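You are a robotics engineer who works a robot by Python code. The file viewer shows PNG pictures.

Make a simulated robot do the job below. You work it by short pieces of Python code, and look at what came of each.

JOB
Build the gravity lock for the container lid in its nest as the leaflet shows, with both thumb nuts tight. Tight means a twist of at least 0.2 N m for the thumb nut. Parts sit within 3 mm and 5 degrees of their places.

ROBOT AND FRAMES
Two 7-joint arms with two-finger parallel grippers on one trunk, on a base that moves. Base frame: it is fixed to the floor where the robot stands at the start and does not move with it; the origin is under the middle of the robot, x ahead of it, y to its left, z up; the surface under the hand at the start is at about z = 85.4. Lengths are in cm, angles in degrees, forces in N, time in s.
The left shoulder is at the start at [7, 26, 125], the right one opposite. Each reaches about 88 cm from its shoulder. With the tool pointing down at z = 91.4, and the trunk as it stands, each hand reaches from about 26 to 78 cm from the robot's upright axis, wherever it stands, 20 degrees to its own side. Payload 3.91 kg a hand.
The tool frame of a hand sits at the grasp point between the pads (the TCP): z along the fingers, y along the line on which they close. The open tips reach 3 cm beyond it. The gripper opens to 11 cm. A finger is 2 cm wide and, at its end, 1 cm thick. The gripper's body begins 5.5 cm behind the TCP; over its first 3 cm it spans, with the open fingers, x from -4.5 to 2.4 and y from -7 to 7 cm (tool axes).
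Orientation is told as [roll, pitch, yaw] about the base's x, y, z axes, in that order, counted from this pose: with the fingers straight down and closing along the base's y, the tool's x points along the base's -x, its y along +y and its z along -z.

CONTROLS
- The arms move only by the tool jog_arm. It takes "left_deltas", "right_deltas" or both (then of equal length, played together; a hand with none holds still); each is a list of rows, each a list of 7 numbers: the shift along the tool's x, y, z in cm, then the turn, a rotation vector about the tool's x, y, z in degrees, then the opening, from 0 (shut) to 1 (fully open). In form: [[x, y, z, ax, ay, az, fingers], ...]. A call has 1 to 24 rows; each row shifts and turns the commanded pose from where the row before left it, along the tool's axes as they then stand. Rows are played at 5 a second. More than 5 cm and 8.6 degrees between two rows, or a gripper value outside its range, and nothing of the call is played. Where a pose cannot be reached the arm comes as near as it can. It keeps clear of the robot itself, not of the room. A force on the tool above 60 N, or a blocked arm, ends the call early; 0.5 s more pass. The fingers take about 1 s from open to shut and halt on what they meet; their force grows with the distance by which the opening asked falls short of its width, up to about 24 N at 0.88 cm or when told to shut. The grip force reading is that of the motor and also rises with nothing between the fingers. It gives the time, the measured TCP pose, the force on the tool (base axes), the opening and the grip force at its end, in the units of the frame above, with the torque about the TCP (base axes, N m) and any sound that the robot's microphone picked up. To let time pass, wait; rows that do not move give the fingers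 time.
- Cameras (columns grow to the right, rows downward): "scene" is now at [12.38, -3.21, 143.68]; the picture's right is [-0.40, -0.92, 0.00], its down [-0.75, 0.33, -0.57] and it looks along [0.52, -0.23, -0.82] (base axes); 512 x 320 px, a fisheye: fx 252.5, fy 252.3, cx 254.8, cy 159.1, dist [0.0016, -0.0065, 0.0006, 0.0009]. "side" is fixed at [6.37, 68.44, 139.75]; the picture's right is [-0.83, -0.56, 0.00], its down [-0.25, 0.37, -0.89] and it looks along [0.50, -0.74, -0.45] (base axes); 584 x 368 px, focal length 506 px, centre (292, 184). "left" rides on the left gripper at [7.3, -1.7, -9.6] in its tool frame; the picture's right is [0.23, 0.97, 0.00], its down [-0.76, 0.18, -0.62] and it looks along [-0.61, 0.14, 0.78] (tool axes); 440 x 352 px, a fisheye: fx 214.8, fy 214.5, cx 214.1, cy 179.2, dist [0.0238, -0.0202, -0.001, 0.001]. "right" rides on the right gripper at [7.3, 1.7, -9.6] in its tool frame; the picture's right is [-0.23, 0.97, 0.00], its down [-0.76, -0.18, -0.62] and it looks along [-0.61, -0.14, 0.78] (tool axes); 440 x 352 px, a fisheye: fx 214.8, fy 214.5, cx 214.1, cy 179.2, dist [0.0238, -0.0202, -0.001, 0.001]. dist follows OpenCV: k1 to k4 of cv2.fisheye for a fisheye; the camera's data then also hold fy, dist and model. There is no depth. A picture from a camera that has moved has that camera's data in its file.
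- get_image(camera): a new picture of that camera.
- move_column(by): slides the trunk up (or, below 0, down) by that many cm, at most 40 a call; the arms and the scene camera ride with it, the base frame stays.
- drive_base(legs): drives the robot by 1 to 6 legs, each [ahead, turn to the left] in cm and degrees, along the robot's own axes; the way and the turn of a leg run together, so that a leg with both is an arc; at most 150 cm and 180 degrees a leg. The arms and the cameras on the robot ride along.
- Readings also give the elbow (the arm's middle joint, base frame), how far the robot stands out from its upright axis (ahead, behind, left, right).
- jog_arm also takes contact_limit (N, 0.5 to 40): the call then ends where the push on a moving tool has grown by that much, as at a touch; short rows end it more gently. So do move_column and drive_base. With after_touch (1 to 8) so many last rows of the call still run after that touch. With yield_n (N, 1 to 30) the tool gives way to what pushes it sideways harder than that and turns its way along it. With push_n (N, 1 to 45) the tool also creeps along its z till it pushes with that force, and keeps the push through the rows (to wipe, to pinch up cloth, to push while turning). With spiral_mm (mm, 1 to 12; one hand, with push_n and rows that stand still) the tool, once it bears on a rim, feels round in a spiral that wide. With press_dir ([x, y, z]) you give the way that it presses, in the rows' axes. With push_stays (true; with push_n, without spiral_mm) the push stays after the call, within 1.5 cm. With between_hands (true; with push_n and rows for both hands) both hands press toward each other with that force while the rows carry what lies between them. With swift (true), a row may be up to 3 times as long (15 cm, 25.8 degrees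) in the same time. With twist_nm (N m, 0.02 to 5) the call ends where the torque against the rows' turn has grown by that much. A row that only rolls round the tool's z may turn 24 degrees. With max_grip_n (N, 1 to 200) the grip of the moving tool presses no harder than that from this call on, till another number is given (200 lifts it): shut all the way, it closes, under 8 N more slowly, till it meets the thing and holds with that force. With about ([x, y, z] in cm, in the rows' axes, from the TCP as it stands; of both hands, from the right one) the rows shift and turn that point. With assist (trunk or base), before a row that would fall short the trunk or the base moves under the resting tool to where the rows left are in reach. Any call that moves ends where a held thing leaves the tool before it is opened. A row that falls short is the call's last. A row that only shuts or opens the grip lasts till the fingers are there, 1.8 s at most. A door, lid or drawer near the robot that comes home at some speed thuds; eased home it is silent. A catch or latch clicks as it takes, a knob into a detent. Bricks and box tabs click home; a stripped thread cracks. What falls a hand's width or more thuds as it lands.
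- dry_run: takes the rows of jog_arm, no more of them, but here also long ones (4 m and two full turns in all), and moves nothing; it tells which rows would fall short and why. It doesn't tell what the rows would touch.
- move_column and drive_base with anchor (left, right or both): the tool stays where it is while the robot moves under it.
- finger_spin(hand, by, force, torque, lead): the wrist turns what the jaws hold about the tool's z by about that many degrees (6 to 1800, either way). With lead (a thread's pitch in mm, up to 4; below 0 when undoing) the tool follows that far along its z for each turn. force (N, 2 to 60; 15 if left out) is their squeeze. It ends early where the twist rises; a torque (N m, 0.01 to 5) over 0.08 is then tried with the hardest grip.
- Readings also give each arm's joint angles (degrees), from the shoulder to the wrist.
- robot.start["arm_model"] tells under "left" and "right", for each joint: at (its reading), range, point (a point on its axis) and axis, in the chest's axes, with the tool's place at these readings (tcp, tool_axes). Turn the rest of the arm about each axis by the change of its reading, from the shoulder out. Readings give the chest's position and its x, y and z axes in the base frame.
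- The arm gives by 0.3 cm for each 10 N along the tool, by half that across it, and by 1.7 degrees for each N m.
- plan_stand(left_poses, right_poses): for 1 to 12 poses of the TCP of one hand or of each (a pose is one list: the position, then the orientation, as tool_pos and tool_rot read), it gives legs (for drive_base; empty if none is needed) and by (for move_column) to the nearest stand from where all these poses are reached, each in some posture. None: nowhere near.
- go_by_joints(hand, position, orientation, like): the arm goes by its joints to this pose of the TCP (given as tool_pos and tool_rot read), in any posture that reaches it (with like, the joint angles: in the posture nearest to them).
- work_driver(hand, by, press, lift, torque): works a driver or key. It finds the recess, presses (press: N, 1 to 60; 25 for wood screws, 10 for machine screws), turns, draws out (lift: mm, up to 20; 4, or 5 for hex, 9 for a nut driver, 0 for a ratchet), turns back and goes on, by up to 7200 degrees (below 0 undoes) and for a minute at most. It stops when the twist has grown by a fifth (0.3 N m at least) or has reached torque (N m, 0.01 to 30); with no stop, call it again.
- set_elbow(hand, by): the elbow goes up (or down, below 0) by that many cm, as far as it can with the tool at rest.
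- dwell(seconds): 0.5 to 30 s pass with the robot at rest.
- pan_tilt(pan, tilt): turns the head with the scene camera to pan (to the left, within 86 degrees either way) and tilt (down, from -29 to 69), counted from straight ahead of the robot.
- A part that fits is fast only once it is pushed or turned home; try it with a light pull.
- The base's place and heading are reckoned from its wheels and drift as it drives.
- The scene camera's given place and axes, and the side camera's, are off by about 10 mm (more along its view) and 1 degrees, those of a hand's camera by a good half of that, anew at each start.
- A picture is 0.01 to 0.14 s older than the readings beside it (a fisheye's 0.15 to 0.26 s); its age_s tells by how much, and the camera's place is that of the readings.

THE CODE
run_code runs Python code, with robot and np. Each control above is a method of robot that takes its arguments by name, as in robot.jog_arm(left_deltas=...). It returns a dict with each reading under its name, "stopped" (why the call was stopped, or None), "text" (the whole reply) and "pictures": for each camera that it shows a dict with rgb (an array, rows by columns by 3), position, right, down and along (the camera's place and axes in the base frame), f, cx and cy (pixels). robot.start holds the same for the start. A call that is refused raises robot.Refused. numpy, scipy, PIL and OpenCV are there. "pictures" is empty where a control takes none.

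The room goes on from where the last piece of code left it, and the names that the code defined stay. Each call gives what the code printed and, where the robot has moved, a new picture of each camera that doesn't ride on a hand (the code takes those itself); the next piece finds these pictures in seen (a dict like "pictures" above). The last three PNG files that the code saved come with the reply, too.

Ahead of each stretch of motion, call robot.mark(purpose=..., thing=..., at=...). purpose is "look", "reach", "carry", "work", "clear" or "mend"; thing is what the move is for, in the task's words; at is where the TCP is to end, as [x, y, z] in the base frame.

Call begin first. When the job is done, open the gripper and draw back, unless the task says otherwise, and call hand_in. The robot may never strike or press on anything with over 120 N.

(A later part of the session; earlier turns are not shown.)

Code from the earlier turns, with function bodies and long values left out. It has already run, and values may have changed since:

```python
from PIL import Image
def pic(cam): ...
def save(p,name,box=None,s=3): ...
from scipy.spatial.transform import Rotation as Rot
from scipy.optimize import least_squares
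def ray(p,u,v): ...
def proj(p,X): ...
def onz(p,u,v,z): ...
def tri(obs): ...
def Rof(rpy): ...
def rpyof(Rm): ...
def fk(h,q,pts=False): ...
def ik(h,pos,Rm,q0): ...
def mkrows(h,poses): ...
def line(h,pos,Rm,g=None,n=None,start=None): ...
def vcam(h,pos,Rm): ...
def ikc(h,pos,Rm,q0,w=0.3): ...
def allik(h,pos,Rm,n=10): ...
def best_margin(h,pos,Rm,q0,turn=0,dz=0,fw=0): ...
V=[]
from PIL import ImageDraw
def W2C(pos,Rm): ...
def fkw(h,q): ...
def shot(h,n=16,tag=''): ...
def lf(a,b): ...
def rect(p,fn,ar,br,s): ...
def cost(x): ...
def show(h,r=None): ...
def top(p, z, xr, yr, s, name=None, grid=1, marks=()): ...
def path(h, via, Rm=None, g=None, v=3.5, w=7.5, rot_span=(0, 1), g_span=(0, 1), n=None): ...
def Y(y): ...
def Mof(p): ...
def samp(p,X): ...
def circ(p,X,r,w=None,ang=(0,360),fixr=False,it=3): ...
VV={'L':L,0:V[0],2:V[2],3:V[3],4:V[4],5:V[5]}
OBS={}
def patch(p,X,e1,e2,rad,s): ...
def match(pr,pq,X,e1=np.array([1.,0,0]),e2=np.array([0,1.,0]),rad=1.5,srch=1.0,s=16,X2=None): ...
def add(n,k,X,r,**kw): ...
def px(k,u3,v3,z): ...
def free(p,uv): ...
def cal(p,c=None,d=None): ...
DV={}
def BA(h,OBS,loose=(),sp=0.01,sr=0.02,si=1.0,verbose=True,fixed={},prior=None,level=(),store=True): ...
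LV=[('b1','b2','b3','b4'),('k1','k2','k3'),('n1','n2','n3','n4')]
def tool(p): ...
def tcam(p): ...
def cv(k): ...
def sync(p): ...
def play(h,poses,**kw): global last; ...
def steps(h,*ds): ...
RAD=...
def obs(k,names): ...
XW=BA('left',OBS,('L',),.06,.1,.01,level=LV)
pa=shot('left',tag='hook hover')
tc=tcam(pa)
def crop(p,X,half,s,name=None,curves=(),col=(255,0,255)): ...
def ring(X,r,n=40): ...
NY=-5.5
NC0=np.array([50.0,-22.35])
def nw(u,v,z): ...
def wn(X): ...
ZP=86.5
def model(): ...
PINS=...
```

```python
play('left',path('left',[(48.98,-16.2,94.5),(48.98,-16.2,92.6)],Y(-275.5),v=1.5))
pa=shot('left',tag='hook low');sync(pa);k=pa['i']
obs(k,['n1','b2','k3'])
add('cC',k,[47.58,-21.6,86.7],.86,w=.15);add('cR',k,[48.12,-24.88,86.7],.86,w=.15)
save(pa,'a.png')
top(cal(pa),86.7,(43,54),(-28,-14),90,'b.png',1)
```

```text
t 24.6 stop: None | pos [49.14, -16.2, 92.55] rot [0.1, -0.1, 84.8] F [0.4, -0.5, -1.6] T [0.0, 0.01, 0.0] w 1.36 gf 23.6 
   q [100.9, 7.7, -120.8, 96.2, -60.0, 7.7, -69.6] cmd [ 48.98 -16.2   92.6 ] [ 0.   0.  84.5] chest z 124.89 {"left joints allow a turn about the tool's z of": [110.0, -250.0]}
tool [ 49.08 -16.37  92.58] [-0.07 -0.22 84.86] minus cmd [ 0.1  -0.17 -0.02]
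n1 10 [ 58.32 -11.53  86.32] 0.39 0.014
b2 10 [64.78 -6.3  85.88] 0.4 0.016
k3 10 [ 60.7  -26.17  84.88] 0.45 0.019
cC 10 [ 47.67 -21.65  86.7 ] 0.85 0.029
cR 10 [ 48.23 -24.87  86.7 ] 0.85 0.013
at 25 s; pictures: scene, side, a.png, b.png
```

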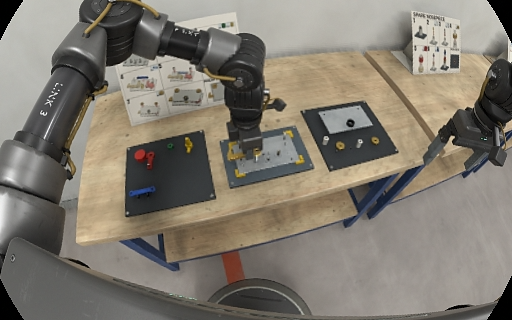

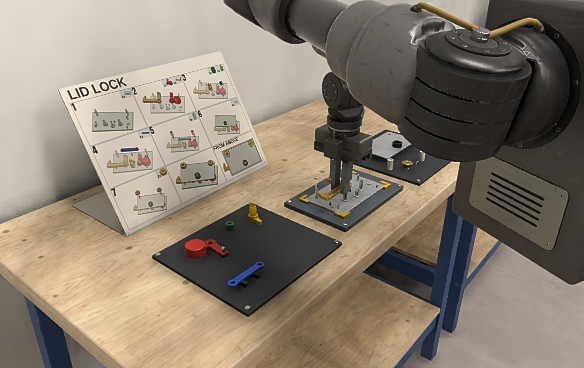

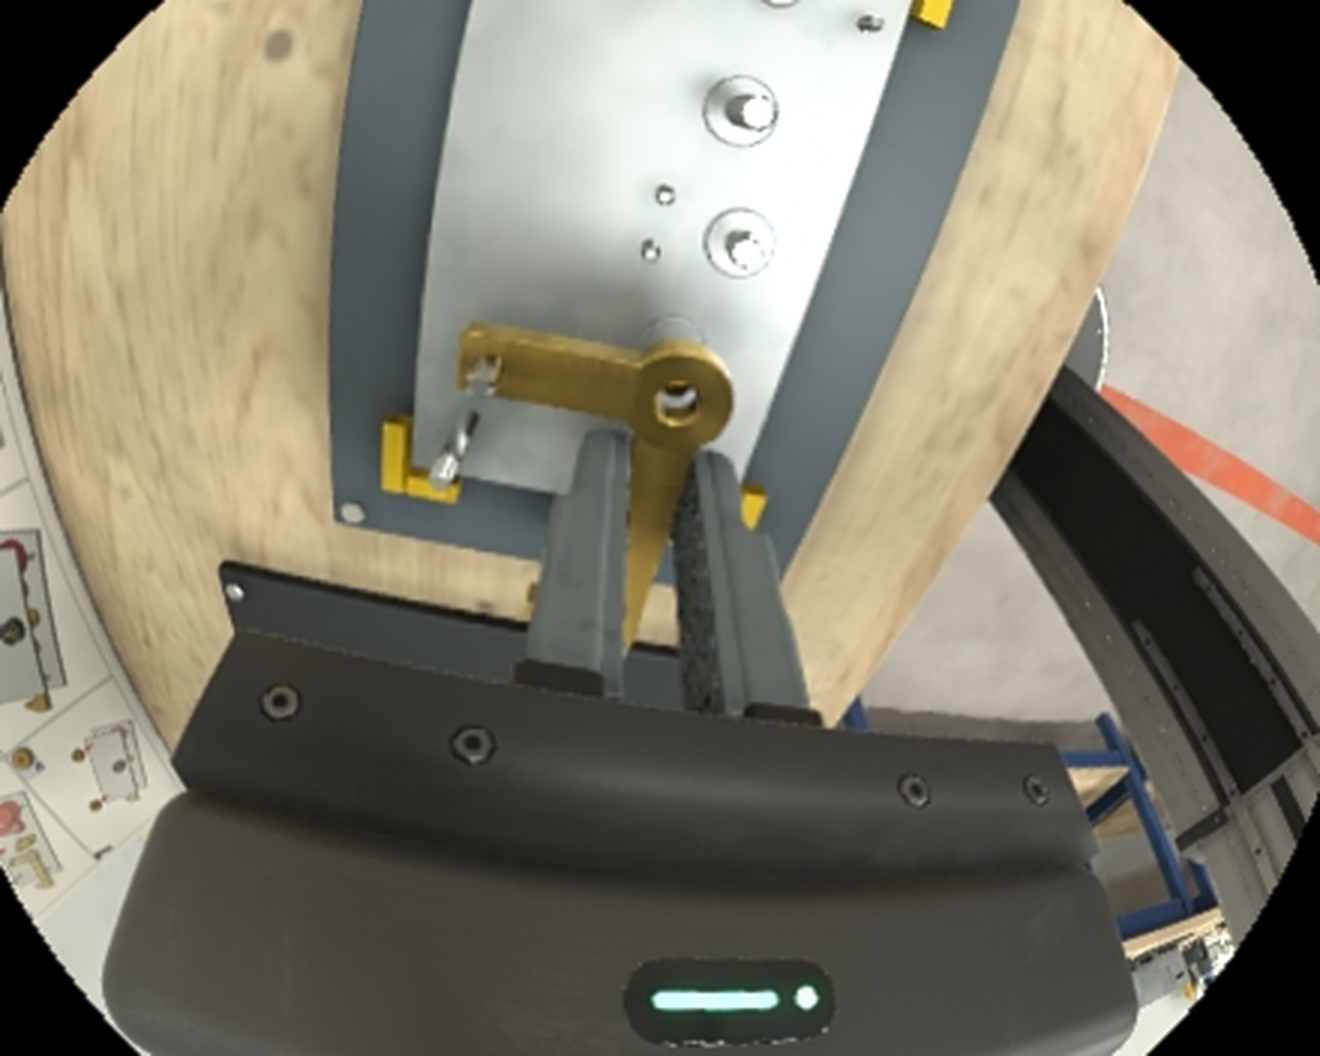

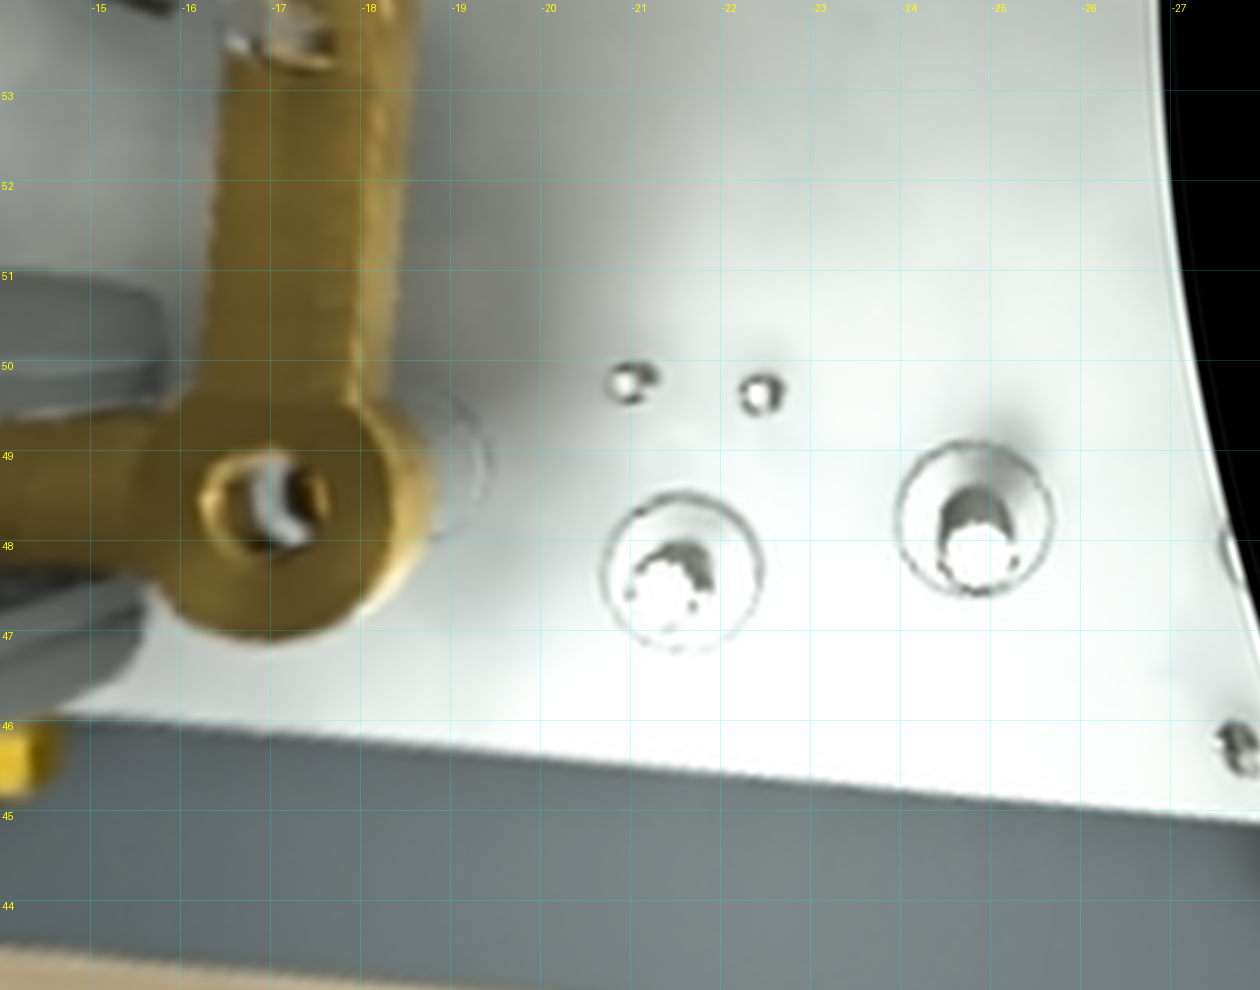

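```python
from scipy.ndimage import gaussian_filter1d
def score(I,mode,sig):
    if mode=='edge': return np.linalg.norm(np.gradient(I,axis=1),axis=2)
    if callable(mode): return np.gradient(mode(I),axis=1)
    g=I.mean(2)
    if mode=='valley': return gaussian_filter1d(g,sig,axis=1,order=2,mode='nearest')
    return np.gradient(g,axis=1)*(1 if mode=='up' else -1)
def circ(p,X,r,w=None,ang=(0,360),fixr=False,it=3,mode='edge'):
    X=np.array(X,float);w=w or 0.4*r
    angs=ang if isinstance(ang,list) else [ang]
    a=np.radians(np.concatenate([np.linspace(a0,a1,48,endpoint=False) for a0,a1 in angs]));U=np.stack([np.cos(a),np.sin(a),0*a],-1)
    for k in range(it):
        rr=np.linspace(r-1.5*w,r+1.5*w,61);I=samp(p,X+U[:,None]*rr[None,:,None])
        G=score(I,mode,0.03/(rr[1]-rr[0]))[:,10:51];rr=rr[10:51];j=G.argmax(1)
        pts=X[:2]+U[:,:2]*rr[j][:,None];ok=(j>0)&(j<40)&(G.max(1)>0.25*np.median(G.max(1)))
        s=least_squares(lambda x:np.r_[np.linalg.norm(pts[ok]-x[:2],axis=1)-(r if fixr else x[2]),0.01*(x[2]-r)],[X[0],X[1],r],loss='cauchy',f_scale=0.025)
        X[:2]=s.x[:2];r=s.x[2];w=max(w*0.75,0.12)
    return X,round(float(r),3),round(float(np.median(np.abs(s.fun))),3)
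add('cH',9,[48.75,-18.5,86.65],.88,w=.15,ang=(130,410),mode='valley')
for k in (9,10):
    add('cC',k,[47.6,-21.57,86.65],.88,w=.2,mode='valley');add('cR',k,[48.2,-24.83,86.65],.88,w=.2,mode='valley')
print(circ(cal(V[10]),[48.85,-18.5,86.65],.88,w=.2,ang=(-160,-20),fixr=True,mode='valley'))
for k in (4,5,6,8):
    for n,X in [('cH',[48.75,-18.5,86.65]),('cR',[48.15,-24.85,86.65])]:
        dd=cv(k)['position'][:2]-X[:2];a=np.degrees(np.arctan2(dd[1],dd[0]))
        add(n,k,X,.88,w=.3,ang=(a-65,a+65),fixr=True,mode='valley')
LV=[('b1','b2','b3','b4'),('k1','k2','k3'),('n1','n2','n3','n4'),('cH','cC','cR')]
XW=BA('left',OBS,('L',),.07,.1,.01,level=LV)
print({n:XW[n].round(2).tolist() for n in XW if n[:2]!='lf'})
def toolv(k):
    t,Rt=tool(V[k]);d=DV[k];c=cal(V[k])['position'];Rd=Rot.from_rotvec(np.radians(d[3:])).as_matrix()
    return c+d[:3]+Rd@(t-c),Rd@Rt
t8,R8=toolv(8);zt=(R8.T@(XW['hook']-t8))[2]
B=circ(tcam(V[8]),[2.35,0,zt],1.2,w=.25,ang=(-50,130),mode='down');print(B,circ(tcam(V[8]),[2.35,0,zt],.45))
print(circ(tcam(V[10]),[2.35,0,zt+.7],1.2,w=.25,ang=(-40,50),mode='up',fixr=True))
t,Rt=toolv(10);print(t,rpyof(Rt),'bore',t+Rt@(B[0]+[0,0,.7]),'pin',XW['cH'])
ims=[np.array(top(tcam(V[k]),zt,(0,4.5),(-5,2),80)) for k in (8,10)];save(np.vstack(ims),'a.png',s=1)
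```

```text
cH 9 [ 48.75 -18.51  86.65] 0.84 0.017
cC 9 [ 47.53 -21.55  86.65] 0.85 0.006
cR 9 [ 48.1  -24.83  86.65] 0.84 0.007
cC 10 [ 47.61 -21.57  86.65] 0.86 0.007
cR 10 [ 48.22 -24.81  86.65] 0.85 0.007
(array([ 48.82, -18.53,  86.65]), 0.88, 0.007)
cH 4 [ 48.83 -18.26  86.65] 0.88 0.03
cR 4 [ 48.13 -24.56  86.65] 0.88 0.032
cH 5 [ 48.63 -18.55  86.65] 0.88 0.029
cR 5 [ 48.08 -24.89  86.65] 0.88 0.034
cH 6 [ 48.78 -18.54  86.65] 0.88 0.023
cR 6 [ 48.07 -24.94  86.65] 0.88 0.04
cH 8 [ 48.85 -18.24  86.65] 0.88 0.019
cR 8 [ 48.29 -24.59  86.65] 0.88 0.038
cost 71.0 cal [0.677, -0.415, -0.444, 0.115, 0.517, -0.394, 0.0, 0.0, 0.0, -0.0] sd [0.05, 0.05, 0.08, 0.07, 0.08, 0.13, 0.01, 0.01, 0.01, 0.01]
0 20 med px 0.05 max 0.44 n4 [-0.   -0.01 -0.02  0.07 -0.11 -0.07]
10 5 med px 0.04 max 0.11 n1 [-0.03 -0.01  0.13 -0.02  0.01 -0.12]
2 29 med px 0.03 max 0.22 b1 [-0.05  0.22 -0.04 -0.56  0.03  0.  ]
3 23 med px 0.01 max 0.08 lf11 [ 0.03 -0.03  0.01  0.09 -0.05 -0.02]
4 15 med px 0.09 max 0.35 cR [ 0.02 -0.05  0.03 -0.12 -0.02  0.02]
5 13 med px 0.05 max 0.24 hook [ 0.07  0.03 -0.08  0.06 -0.02  0.  ]
6 7 med px 0.07 max 0.29 cR [-0.02  0.02 -0.07  0.1  -0.    0.04]
7 5 med px 0.03 max 0.06 l1 [-0.03 -0.02  0.02  0.03  0.01 -0.02]
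8 7 med px 0.05 max 0.2 cR [-0.01 -0.04  0.02 -0.    0.01 -0.  ]
9 6 med px 0.03 max 0.27 n1 [ 0.04  0.02  0.04 -0.02 -0.05  0.39]
L 22 med px 0.06 max 0.53 n1 [-0.07  0.3  -0.03 -0.13  0.01  0.15]
{'b1': [67.17, 17.97, 85.84], 'b2': [64.92, -6.16, 85.86], 'b3': [42.8, -4.05, 85.89], 'b4': [45.05, 20.01, 85.94], 'n1': [58.4, -11.39, 86.3], 'n4': [44.32, -9.97, 86.3], 'hook': [54.04, 0.48, 86.41], 'red': [61.37, 10.49, 86.45], 'green': [62.17, 3.91, 87.01], 'l1': [49.93, 17.64, 87.03], 'l2': [49.36, 11.26, 87.05], 'k1': [74.18, 18.77, 84.82], 'k2': [61.6, -30.52, 84.81], 'k3': [60.82, -26.22, 84.8], 'cH': [48.76, -18.45, 86.58], 'cC': [47.55, -21.52, 86.57], 'cR': [48.15, -24.81, 86.57]}
(array([2.33, 0.  , 2.21]), 1.21, 0.014) (array([2.34, 0.01, 2.21]), 0.414, 0.012)
(array([ 2.22, -0.13,  2.91]), 1.2, 0.033)
[ 49.07 -16.39  92.71] [-0.07 -0.2  84.74] bore [ 48.86 -18.69  89.79] pin [ 48.76 -18.45  86.58]
at 25 s; pictures: a.png
```

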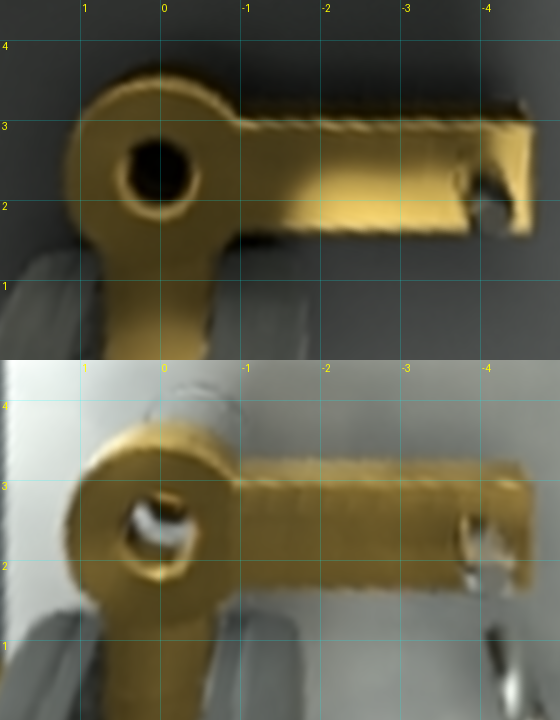

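```python
RAD.update(cH=.85,cC=.85,cR=.85)
MODE={'cH':'valley','cC':'valley','cR':'valley'}
def obs(k,names):
    VV[k]=V[k]
    for n in names:
        kw={}
        if isinstance(n,tuple): n,a=n;kw=dict(ang=a,fixr=True)
        add(n,k,XW[n],RAD[n],w=0.25,mode=MODE.get(n,'edge'),**kw)
def resect(k,sp=.08,sr=.1):
    ns=[n for n in OBS if k in OBS[n] and n in XW];X=np.array([XW[n] for n in ns]);uv=np.array([OBS[n][k] for n in ns])
    s=least_squares(lambda d:np.r_[((proj(cal(V[k],None,d),X)-uv)/.15).ravel(),d[:3]/sp,d[3:]/sr],np.zeros(6),loss='soft_l1',f_scale=2)
    DV[k]=s.x;t,Rt=toolv(k);print('resect',k,'d',s.x,'res',(s.fun[:-6]*.15).round(2),'\n  tool',t,rpyof(Rt));return t,Rt
play('left',steps('left',(-.06,.14,-.35),(-.04,.09,-.35)))
pa=shot('left',tag='hook low2');k=pa['i'];obs(k,['n1','b2','k3','cC','cR']);t,Rt=resect(k)
print('bore',t+Rt@[2.335,0,2.82],'pin',XW['cH'])
crop(cv(k),XW['cH']+[0,0,2],30,14,'a.png',[ring(XW['cH'],.85),ring(XW['cH']+[0,0,2.2],.38)])
```

```text
t 25.4 stop: None | pos [48.97, -15.83, 92.01] rot [0.0, -0.1, 84.7] F [1.8, -0.7, 0.3] T [-0.05, -0.02, 0.06] w 1.36 gf 24.2 
   q [100.1, 7.9, -121.1, 96.5, -59.6, 6.7, -69.8] cmd [ 48.88 -15.97  91.9 ] [ 0.   0.  84.5] chest z 124.89 {"left joints allow a turn about the tool's z of": [110.0, -250.0]}
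n1 11 [ 58.54 -11.42  86.3 ] 0.41 0.02
b2 11 [65.13 -6.12 85.86] 0.44 0.026
k3 11 [ 60.99 -26.32  84.8 ] 0.47 0.02
cC 11 [ 47.62 -21.59  86.57] 0.87 0.006
cR 11 [ 48.24 -24.9   86.57] 0.86 0.007
resect 11 d [-0.07  0.08 -0.09  0.03  0.08  0.01] res [ 0.03 -0.09 -0.01  0.13  0.05  0.02 -0.06 -0.04  0.04  0.  ] 
  tool [ 48.98 -16.11  91.76] [-0.2  -0.06 84.69]
bore [ 48.78 -18.43  88.94] pin [ 48.76 -18.45  86.58]
crop origin 195 97 scale 14
at 25 s; pictures: scene, side, a.png
```

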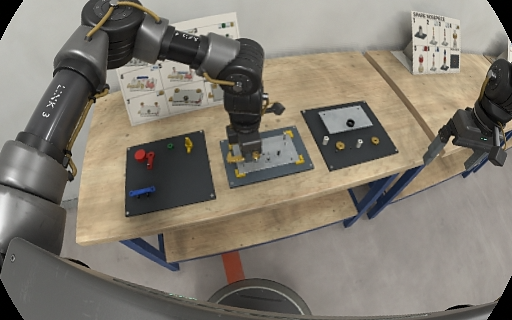

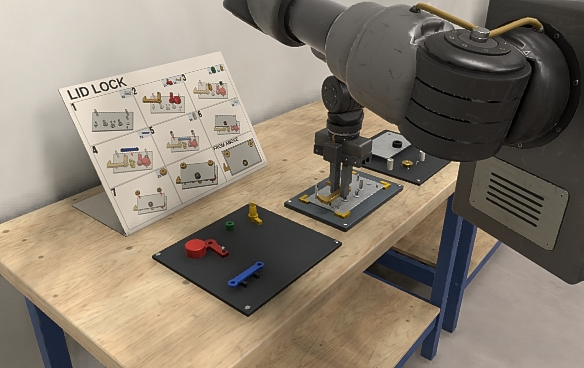

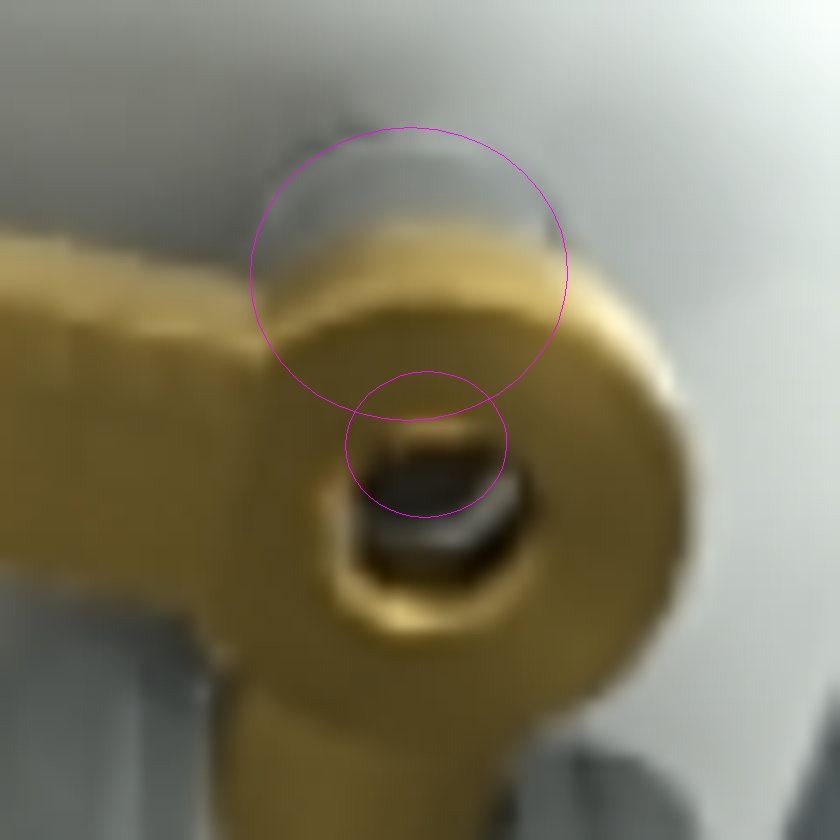

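```python
for k,o,uvs in [(5,(292,127),[(322,502),(229,612)]),(8,(314,156),[(361,545),(238,667)])]:
    for u,v in uvs: print(wn(onz(cv(k),o[0]+u/9-.5,o[1]+v/9-.5,86.45))-wn(XW['cH']))
play('left',steps('left',*[(0,0,-.15)]*3,*[(0,0,-.3)]*5,*[(0,0,-.1)]*6),contact_limit=4)
pa=shot('left',tag='hook seated');k=pa['i'];obs(k,['n1','k3','cC','cR']);t,Rt=resect(k)
print('bore',t+Rt@[2.335,0,2.82],'pin',XW['cH'])
save(pa,'a.png')
```

```text
[1.05 3.97]
[-1.08  3.95]
[1.03 3.92]
[-1.15  3.86]
t 28.3 stop: stopped in row 12 (left hand): the force on the tool changed by as much as was asked; the commanded pose now lies on the row's line, as far along as the tool got | pos [49.03, -15.94, 89.76] rot [-0.1, -0.1, 84.4] F [2.7, -0.9, -2.1] T [-0.04, -0.05, 0.03] w 1.36 gf 24.1 
   q [97.9, 7.5, -122.0, 95.1, -58.7, 5.1, -70.8] cmd [ 48.99 -16.07  89.68] [ 0.   0.  84.5] chest z 124.88 {"left joints allow a turn about the tool's z of": [110.0, -250.0], 'stopped in row 12 (left hand)': "the force on the tool changed by as much as was asked; the commanded pose now lies on the row's line, as far along as the tool got"}
n1 12 [ 58.46 -11.3   86.3 ] 0.4 0.013
k3 12 [ 60.95 -26.17  84.8 ] 0.46 0.022
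cC 12 [ 47.56 -21.45  86.57] 0.87 0.009
cR 12 [ 48.18 -24.77  86.57] 0.87 0.007
resect 12 d [-0.03 -0.09 -0.1   0.14  0.03 -0.04] res [-0.03  0.24  0.18 -0.07 -0.1  -0.11  0.    0.03] 
  tool [ 48.97 -16.12  89.71] [-0.1  -0.17 84.39]
bore [ 48.75 -18.44  86.89] pin [ 48.76 -18.45  86.58]
at 28 s; pictures: scene, side, a.png
```

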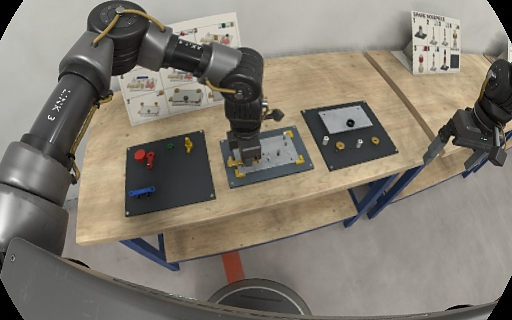

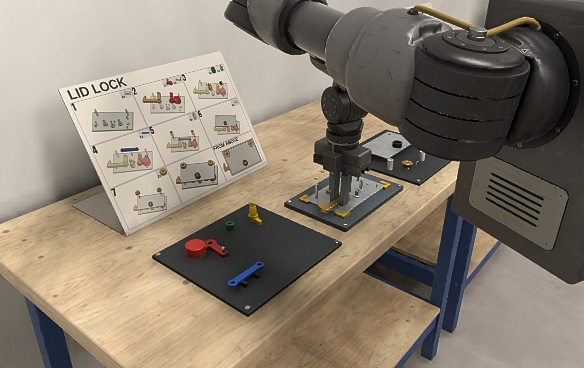

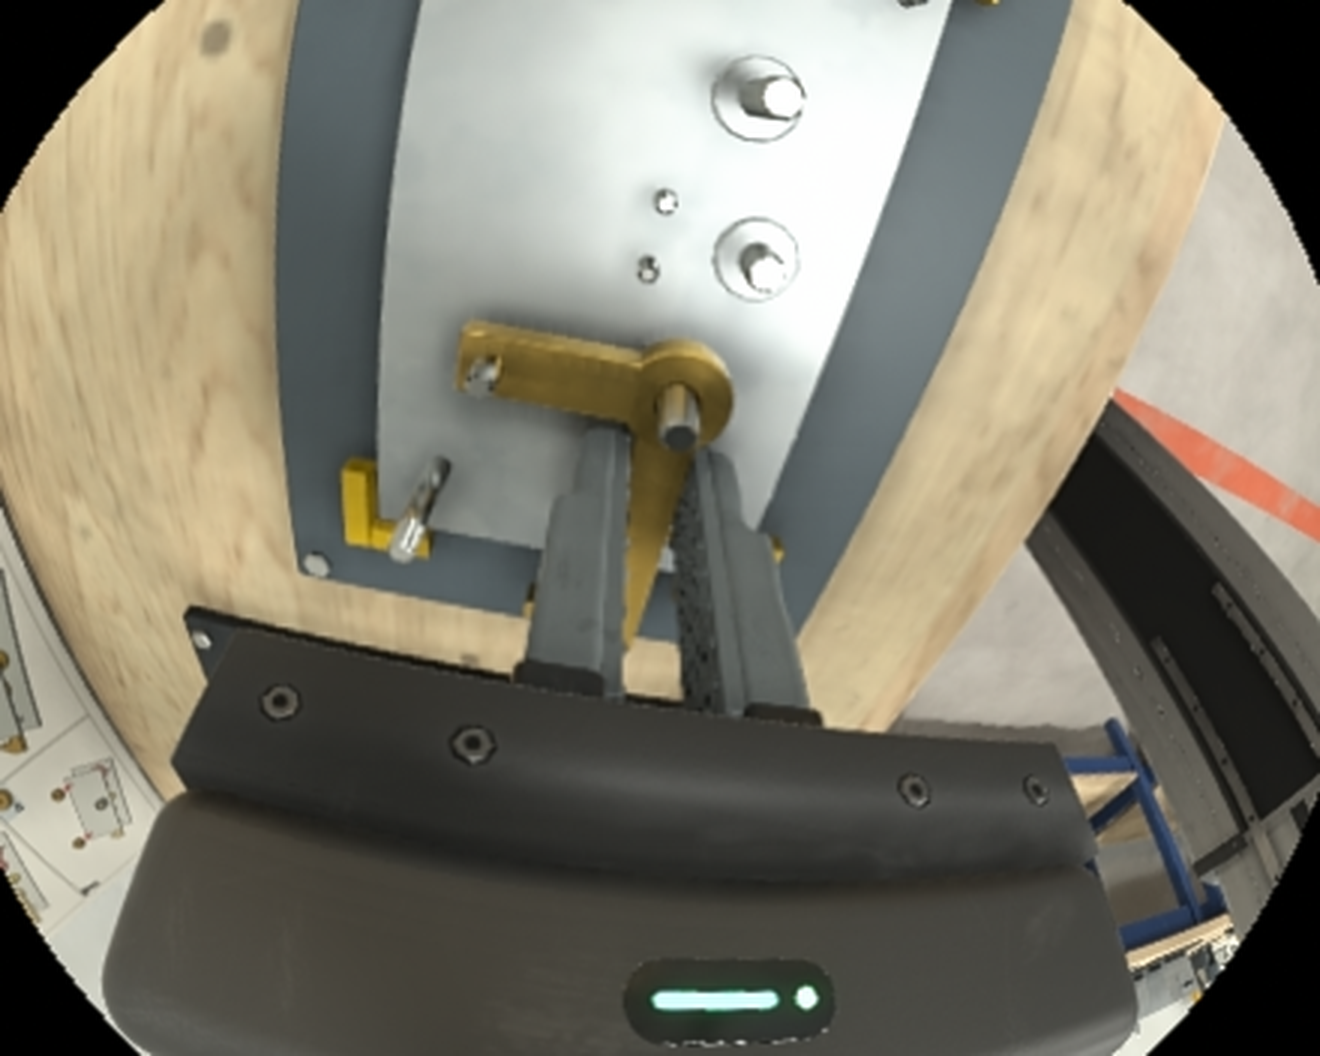

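```python
play('left',steps('left',(0.02,0,-.08),(0,0,-.07),(0,0,0),(0,0,0),(0,0,0)))
pa=shot('left',tag='hook seated2');k=pa['i'];obs(k,['n1','k3','cC','cR']);t,Rt=resect(k)
print('bore',t+Rt@[2.335,0,2.82])
top(cv(4),86.43,(55,65),(2,17),80,'a.png',1)
top(cv(0),86.43,(55,65),(2,17),80,'b.png',1)
top(cv(2),86.43,(55,65),(2,17),80,'c.png',1)
```

```text
t 29.4 stop: None | pos [49.04, -15.93, 89.75] rot [0.0, 0.0, 84.4] F [0.5, -1.0, 2.3] T [-0.05, -0.01, -0.02] w 1.36 gf 24.1 
   q [97.8, 7.6, -122.0, 95.0, -58.5, 5.1, -71.1] cmd [ 49.01 -16.07  89.53] [ 0.   0.  84.5] chest z 124.89 {'left_mean force': [0.04, -0.93, 2.77], 'right_mean force': [-0.23, 0.17, 0.04], "left joints allow a turn about the tool's z of": [110.0, -250.0]}
n1 13 [ 58.43 -11.46  86.3 ] 0.41 0.013
k3 13 [ 60.91 -26.33  84.8 ] 0.46 0.022
cC 13 [ 47.54 -21.58  86.57] 0.87 0.007
cR 13 [ 48.15 -24.89  86.57] 0.87 0.007
resect 13 d [-0.    0.03 -0.09  0.23  0.02  0.05] res [-0.07  0.15  0.17  0.06 -0.06 -0.09  0.02 -0.02] 
  tool [ 48.97 -16.12  89.71] [-0.08 -0.1  84.37]
bore [ 48.75 -18.44  86.88]
at 29 s; pictures: scene, side, a.png, b.png, c.png
```

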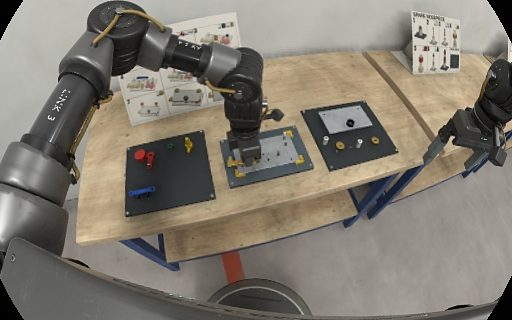

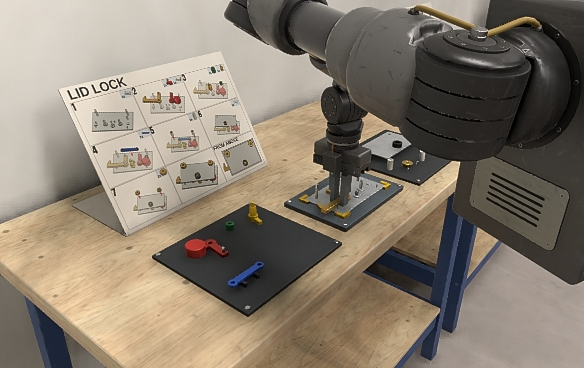

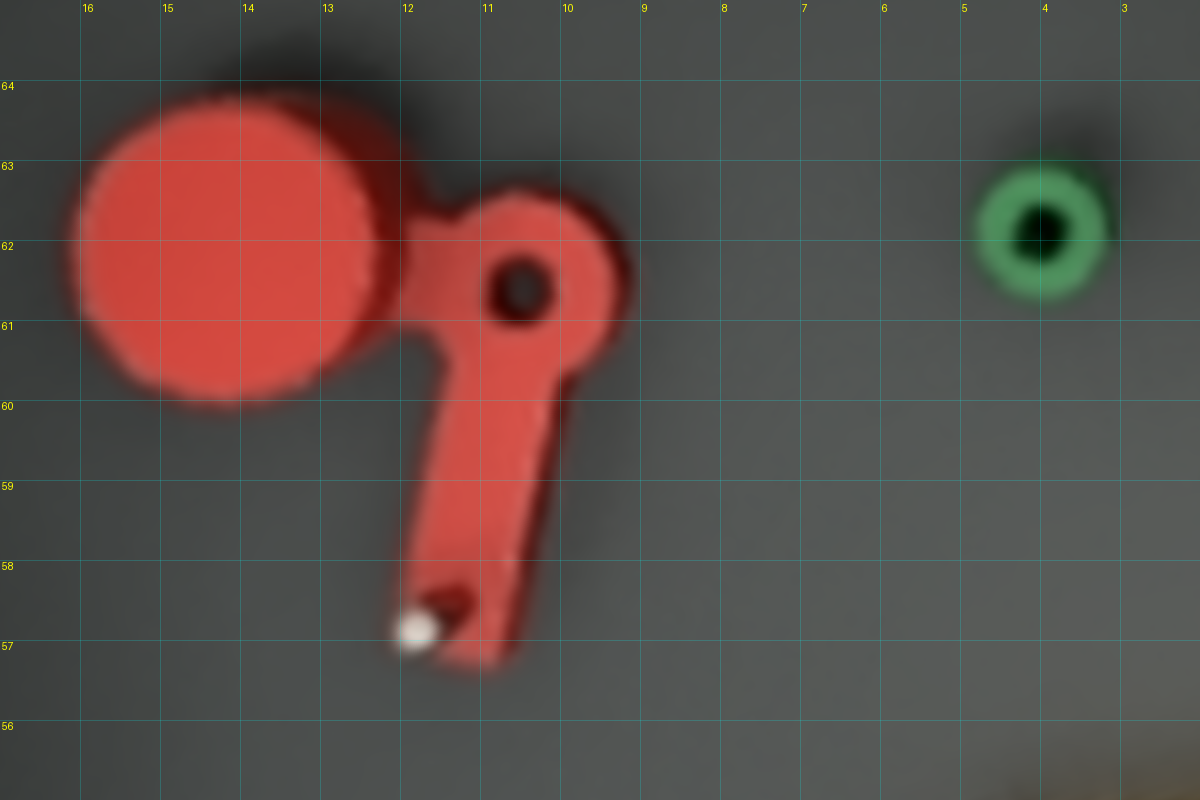

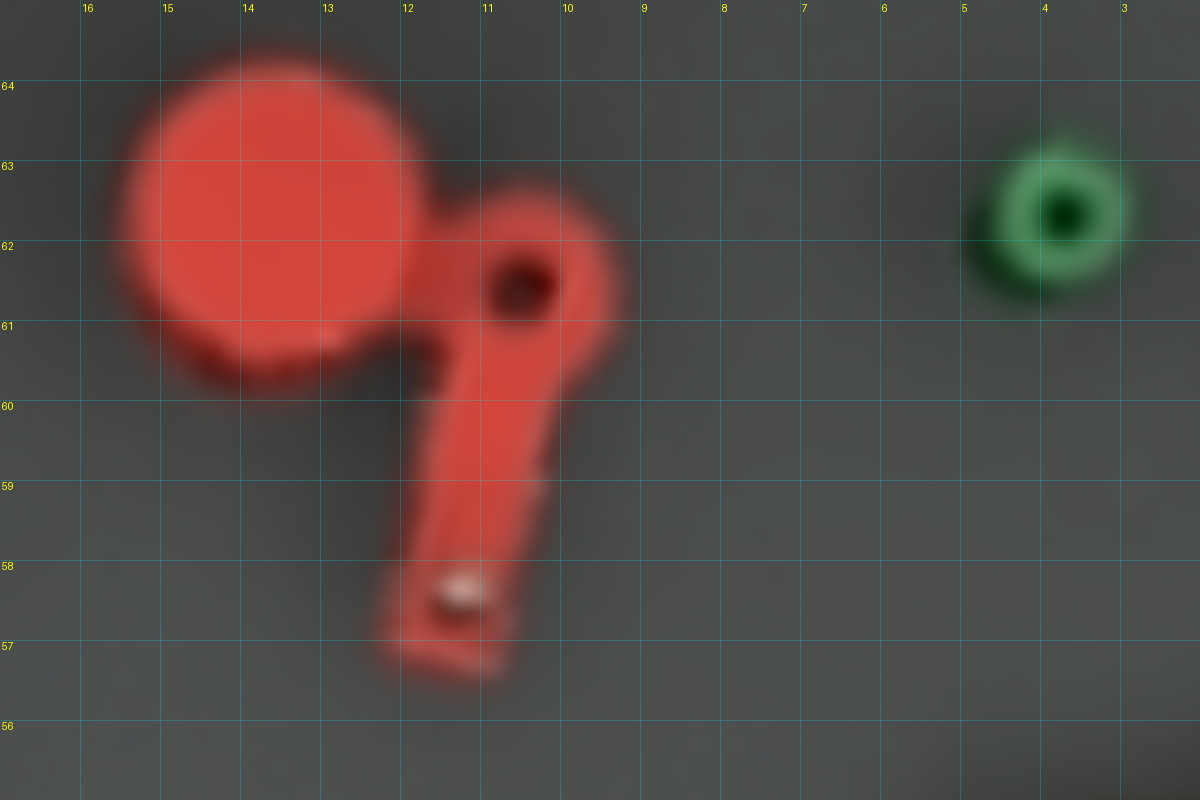

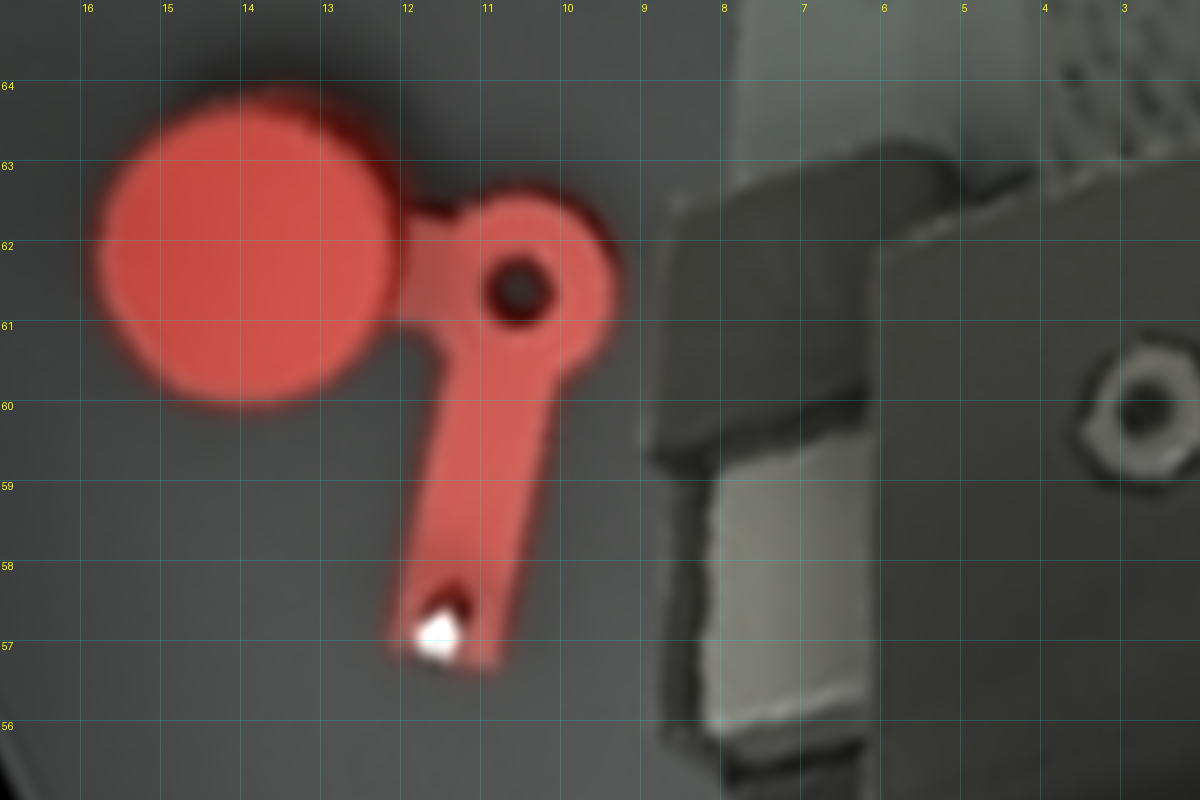

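```python
robot.mark(purpose="clear",thing="hook",at=[49,-16.1,94.5])
play('left',steps('left',(0,0,.1,.15),(0,0,0,.2),(0,0,0.1,.23),(0,0,1,.25),(0,0,2.2,.27),(0,0,1.6,.3)))
pa=shot('left',tag='hook released');k=pa['i'];obs(k,['n1','b2','k3','cC','cR']);t,Rt=resect(k)
top(cv(k),87.48,(43,56),(-28,-9),60,'a.png',1)
robot.mark(purpose="reach",thing="red weight lever",at=[62.05,13.62,89.3])
play('left',path('left',[(50,-14,98),(60,10,98),(62.05,13.62,94)],Y(-327),0.48,v=4))
pa=shot('left',tag='over red');sync(pa);save(pa,'b.png')
```

```text
t 31.2 stop: None | pos [49.06, -15.99, 94.69] rot [-0.2, 0.0, 84.4] F [0.1, 0.2, -0.3] T [-0.03, -0.04, 0.03] w 3.29 gf 0.1 
   q [102.9, 8.8, -119.1, 98.2, -61.5, 8.8, -69.3] cmd [ 49.01 -16.07  94.53] [ 0.   0.  84.5] chest z 124.88 {"left joints allow a turn about the tool's z of": [110.0, -240.0]}
n1 14 [ 58.62 -11.19  86.3 ] 0.31 0.011
b2 14 [64.92 -5.99 85.86] 0.17 0.018
k3 14 [ 60.73 -26.25  84.8 ] 0.4 0.011
cC 14 [ 47.56 -21.52  86.57] 0.89 0.009
cR 14 [ 48.17 -24.92  86.57] 0.89 0.009
resect 14 d [-0.04  0.09 -0.16 -0.16 -0.05 -0.07] res [-1.01 -0.1   0.99 -0.65 -1.84  0.19  0.21 -0.14  0.03  0.75] 
  tool [ 49.05 -16.09  94.46] [-0.22  0.24 84.26]
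t 33.7 stop: None | pos [62.05, 13.86, 94.16] rot [0.0, 0.3, 32.9] F [-0.7, 0.4, -0.8] T [-0.02, 0.01, -0.01] w 5.17 gf 0.0 
   q [108.1, 52.2, -128.8, 104.7, -63.8, 5.0, -159.4] cmd [62.05 13.62 94.  ] [ 0.  0. 33.] chest z 124.89 {"left joints allow a turn about the tool's z of": [10.0, -330.0]}
tool [62.15 13.63 94.1 ] [ 0.    0.39 32.79] minus cmd [0.1  0.01 0.1 ]
at 34 s; pictures: scene, side, a.png, b.png
```

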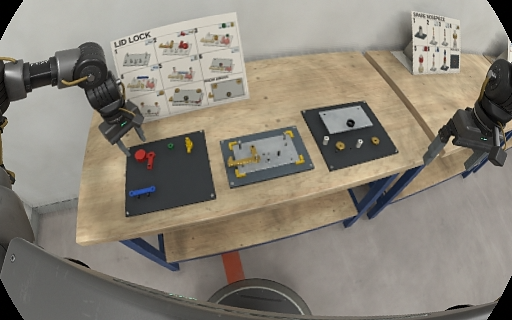

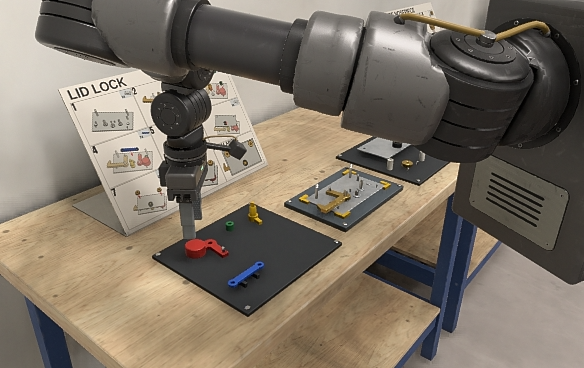

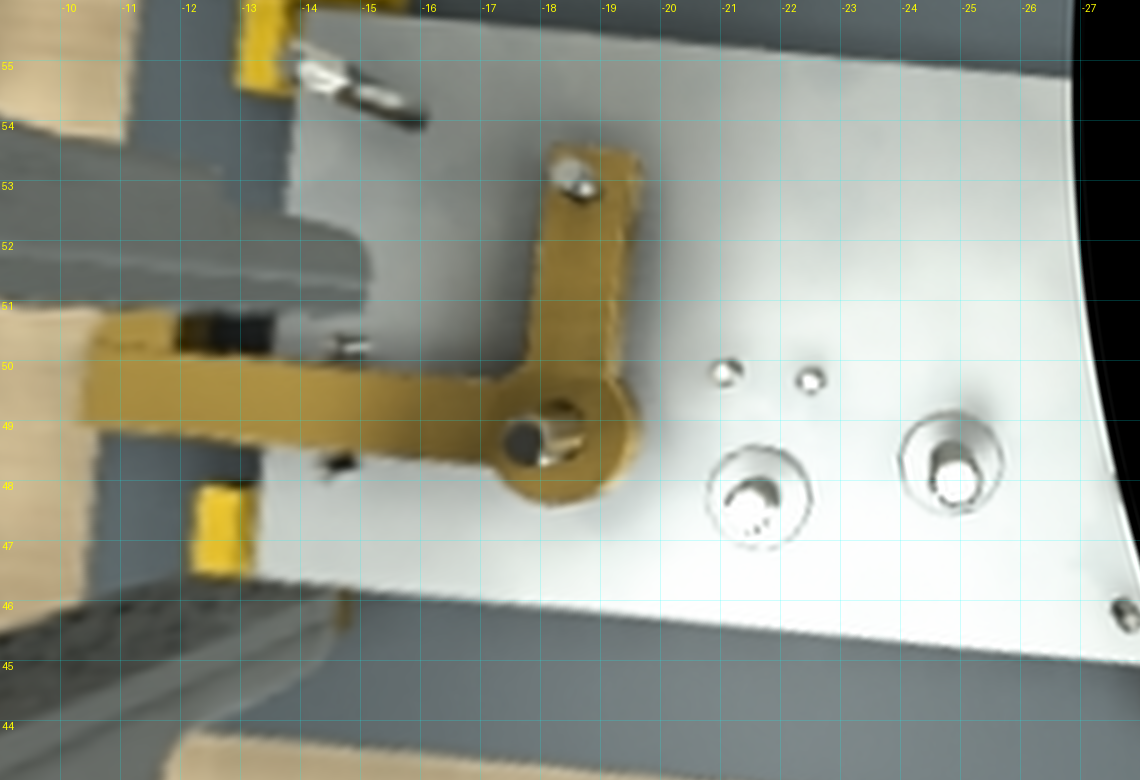

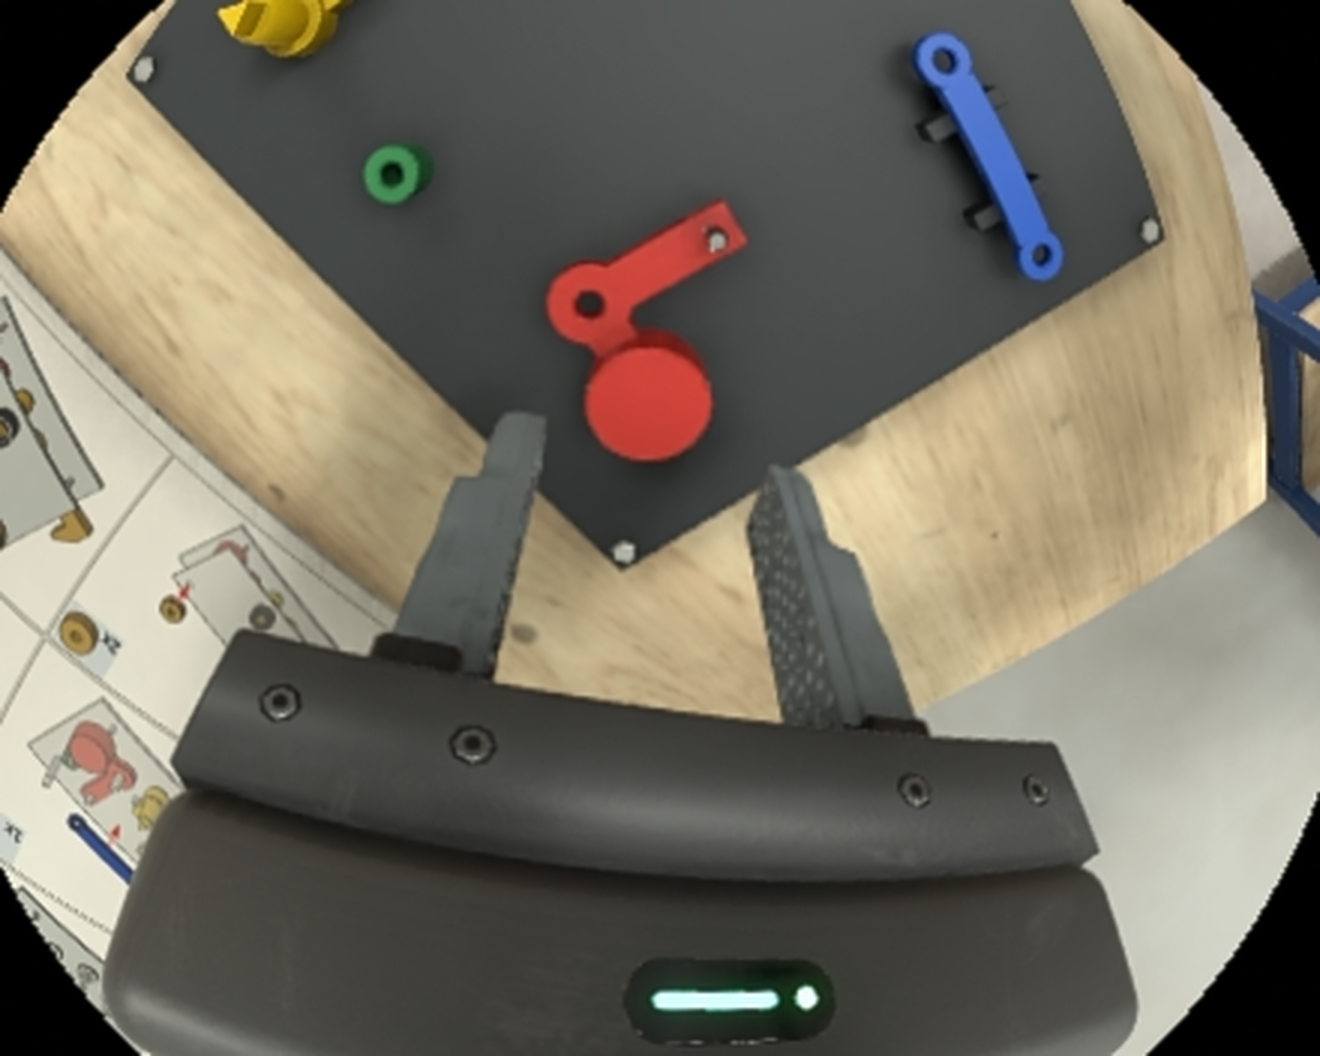

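```python
for n in OBS: OBS[n].pop(14,None)
pb=shot('left',tag='over red b');print(np.abs(pb['img']-pa['img']).mean(),np.percentile(np.abs(pb['img']-pa['img']),99.9),pb['position']-pa['position'])
for q in (pa,pb): print([circ(cal(q),XW[n],RAD[n],w=.3) for n in ('b2','b4','red')])
save(np.hstack([V[14]['rgb'][:220,20:260],V[9]['rgb'][:220,20:260]]),'a.png')
```

```text
0.7819948 2.375 [0. 0. 0.]
[(array([64.86, -6.2 , 85.86]), 0.417, 0.011), (array([45.2 , 20.13, 85.94]), 0.395, 0.015), (array([61.42, 10.48, 86.45]), 0.423, 0.009)]
[(array([64.86, -6.2 , 85.86]), 0.416, 0.011), (array([45.2 , 20.13, 85.94]), 0.395, 0.015), (array([61.42, 10.48, 86.45]), 0.423, 0.008)]
at 34 s; pictures: a.png
```

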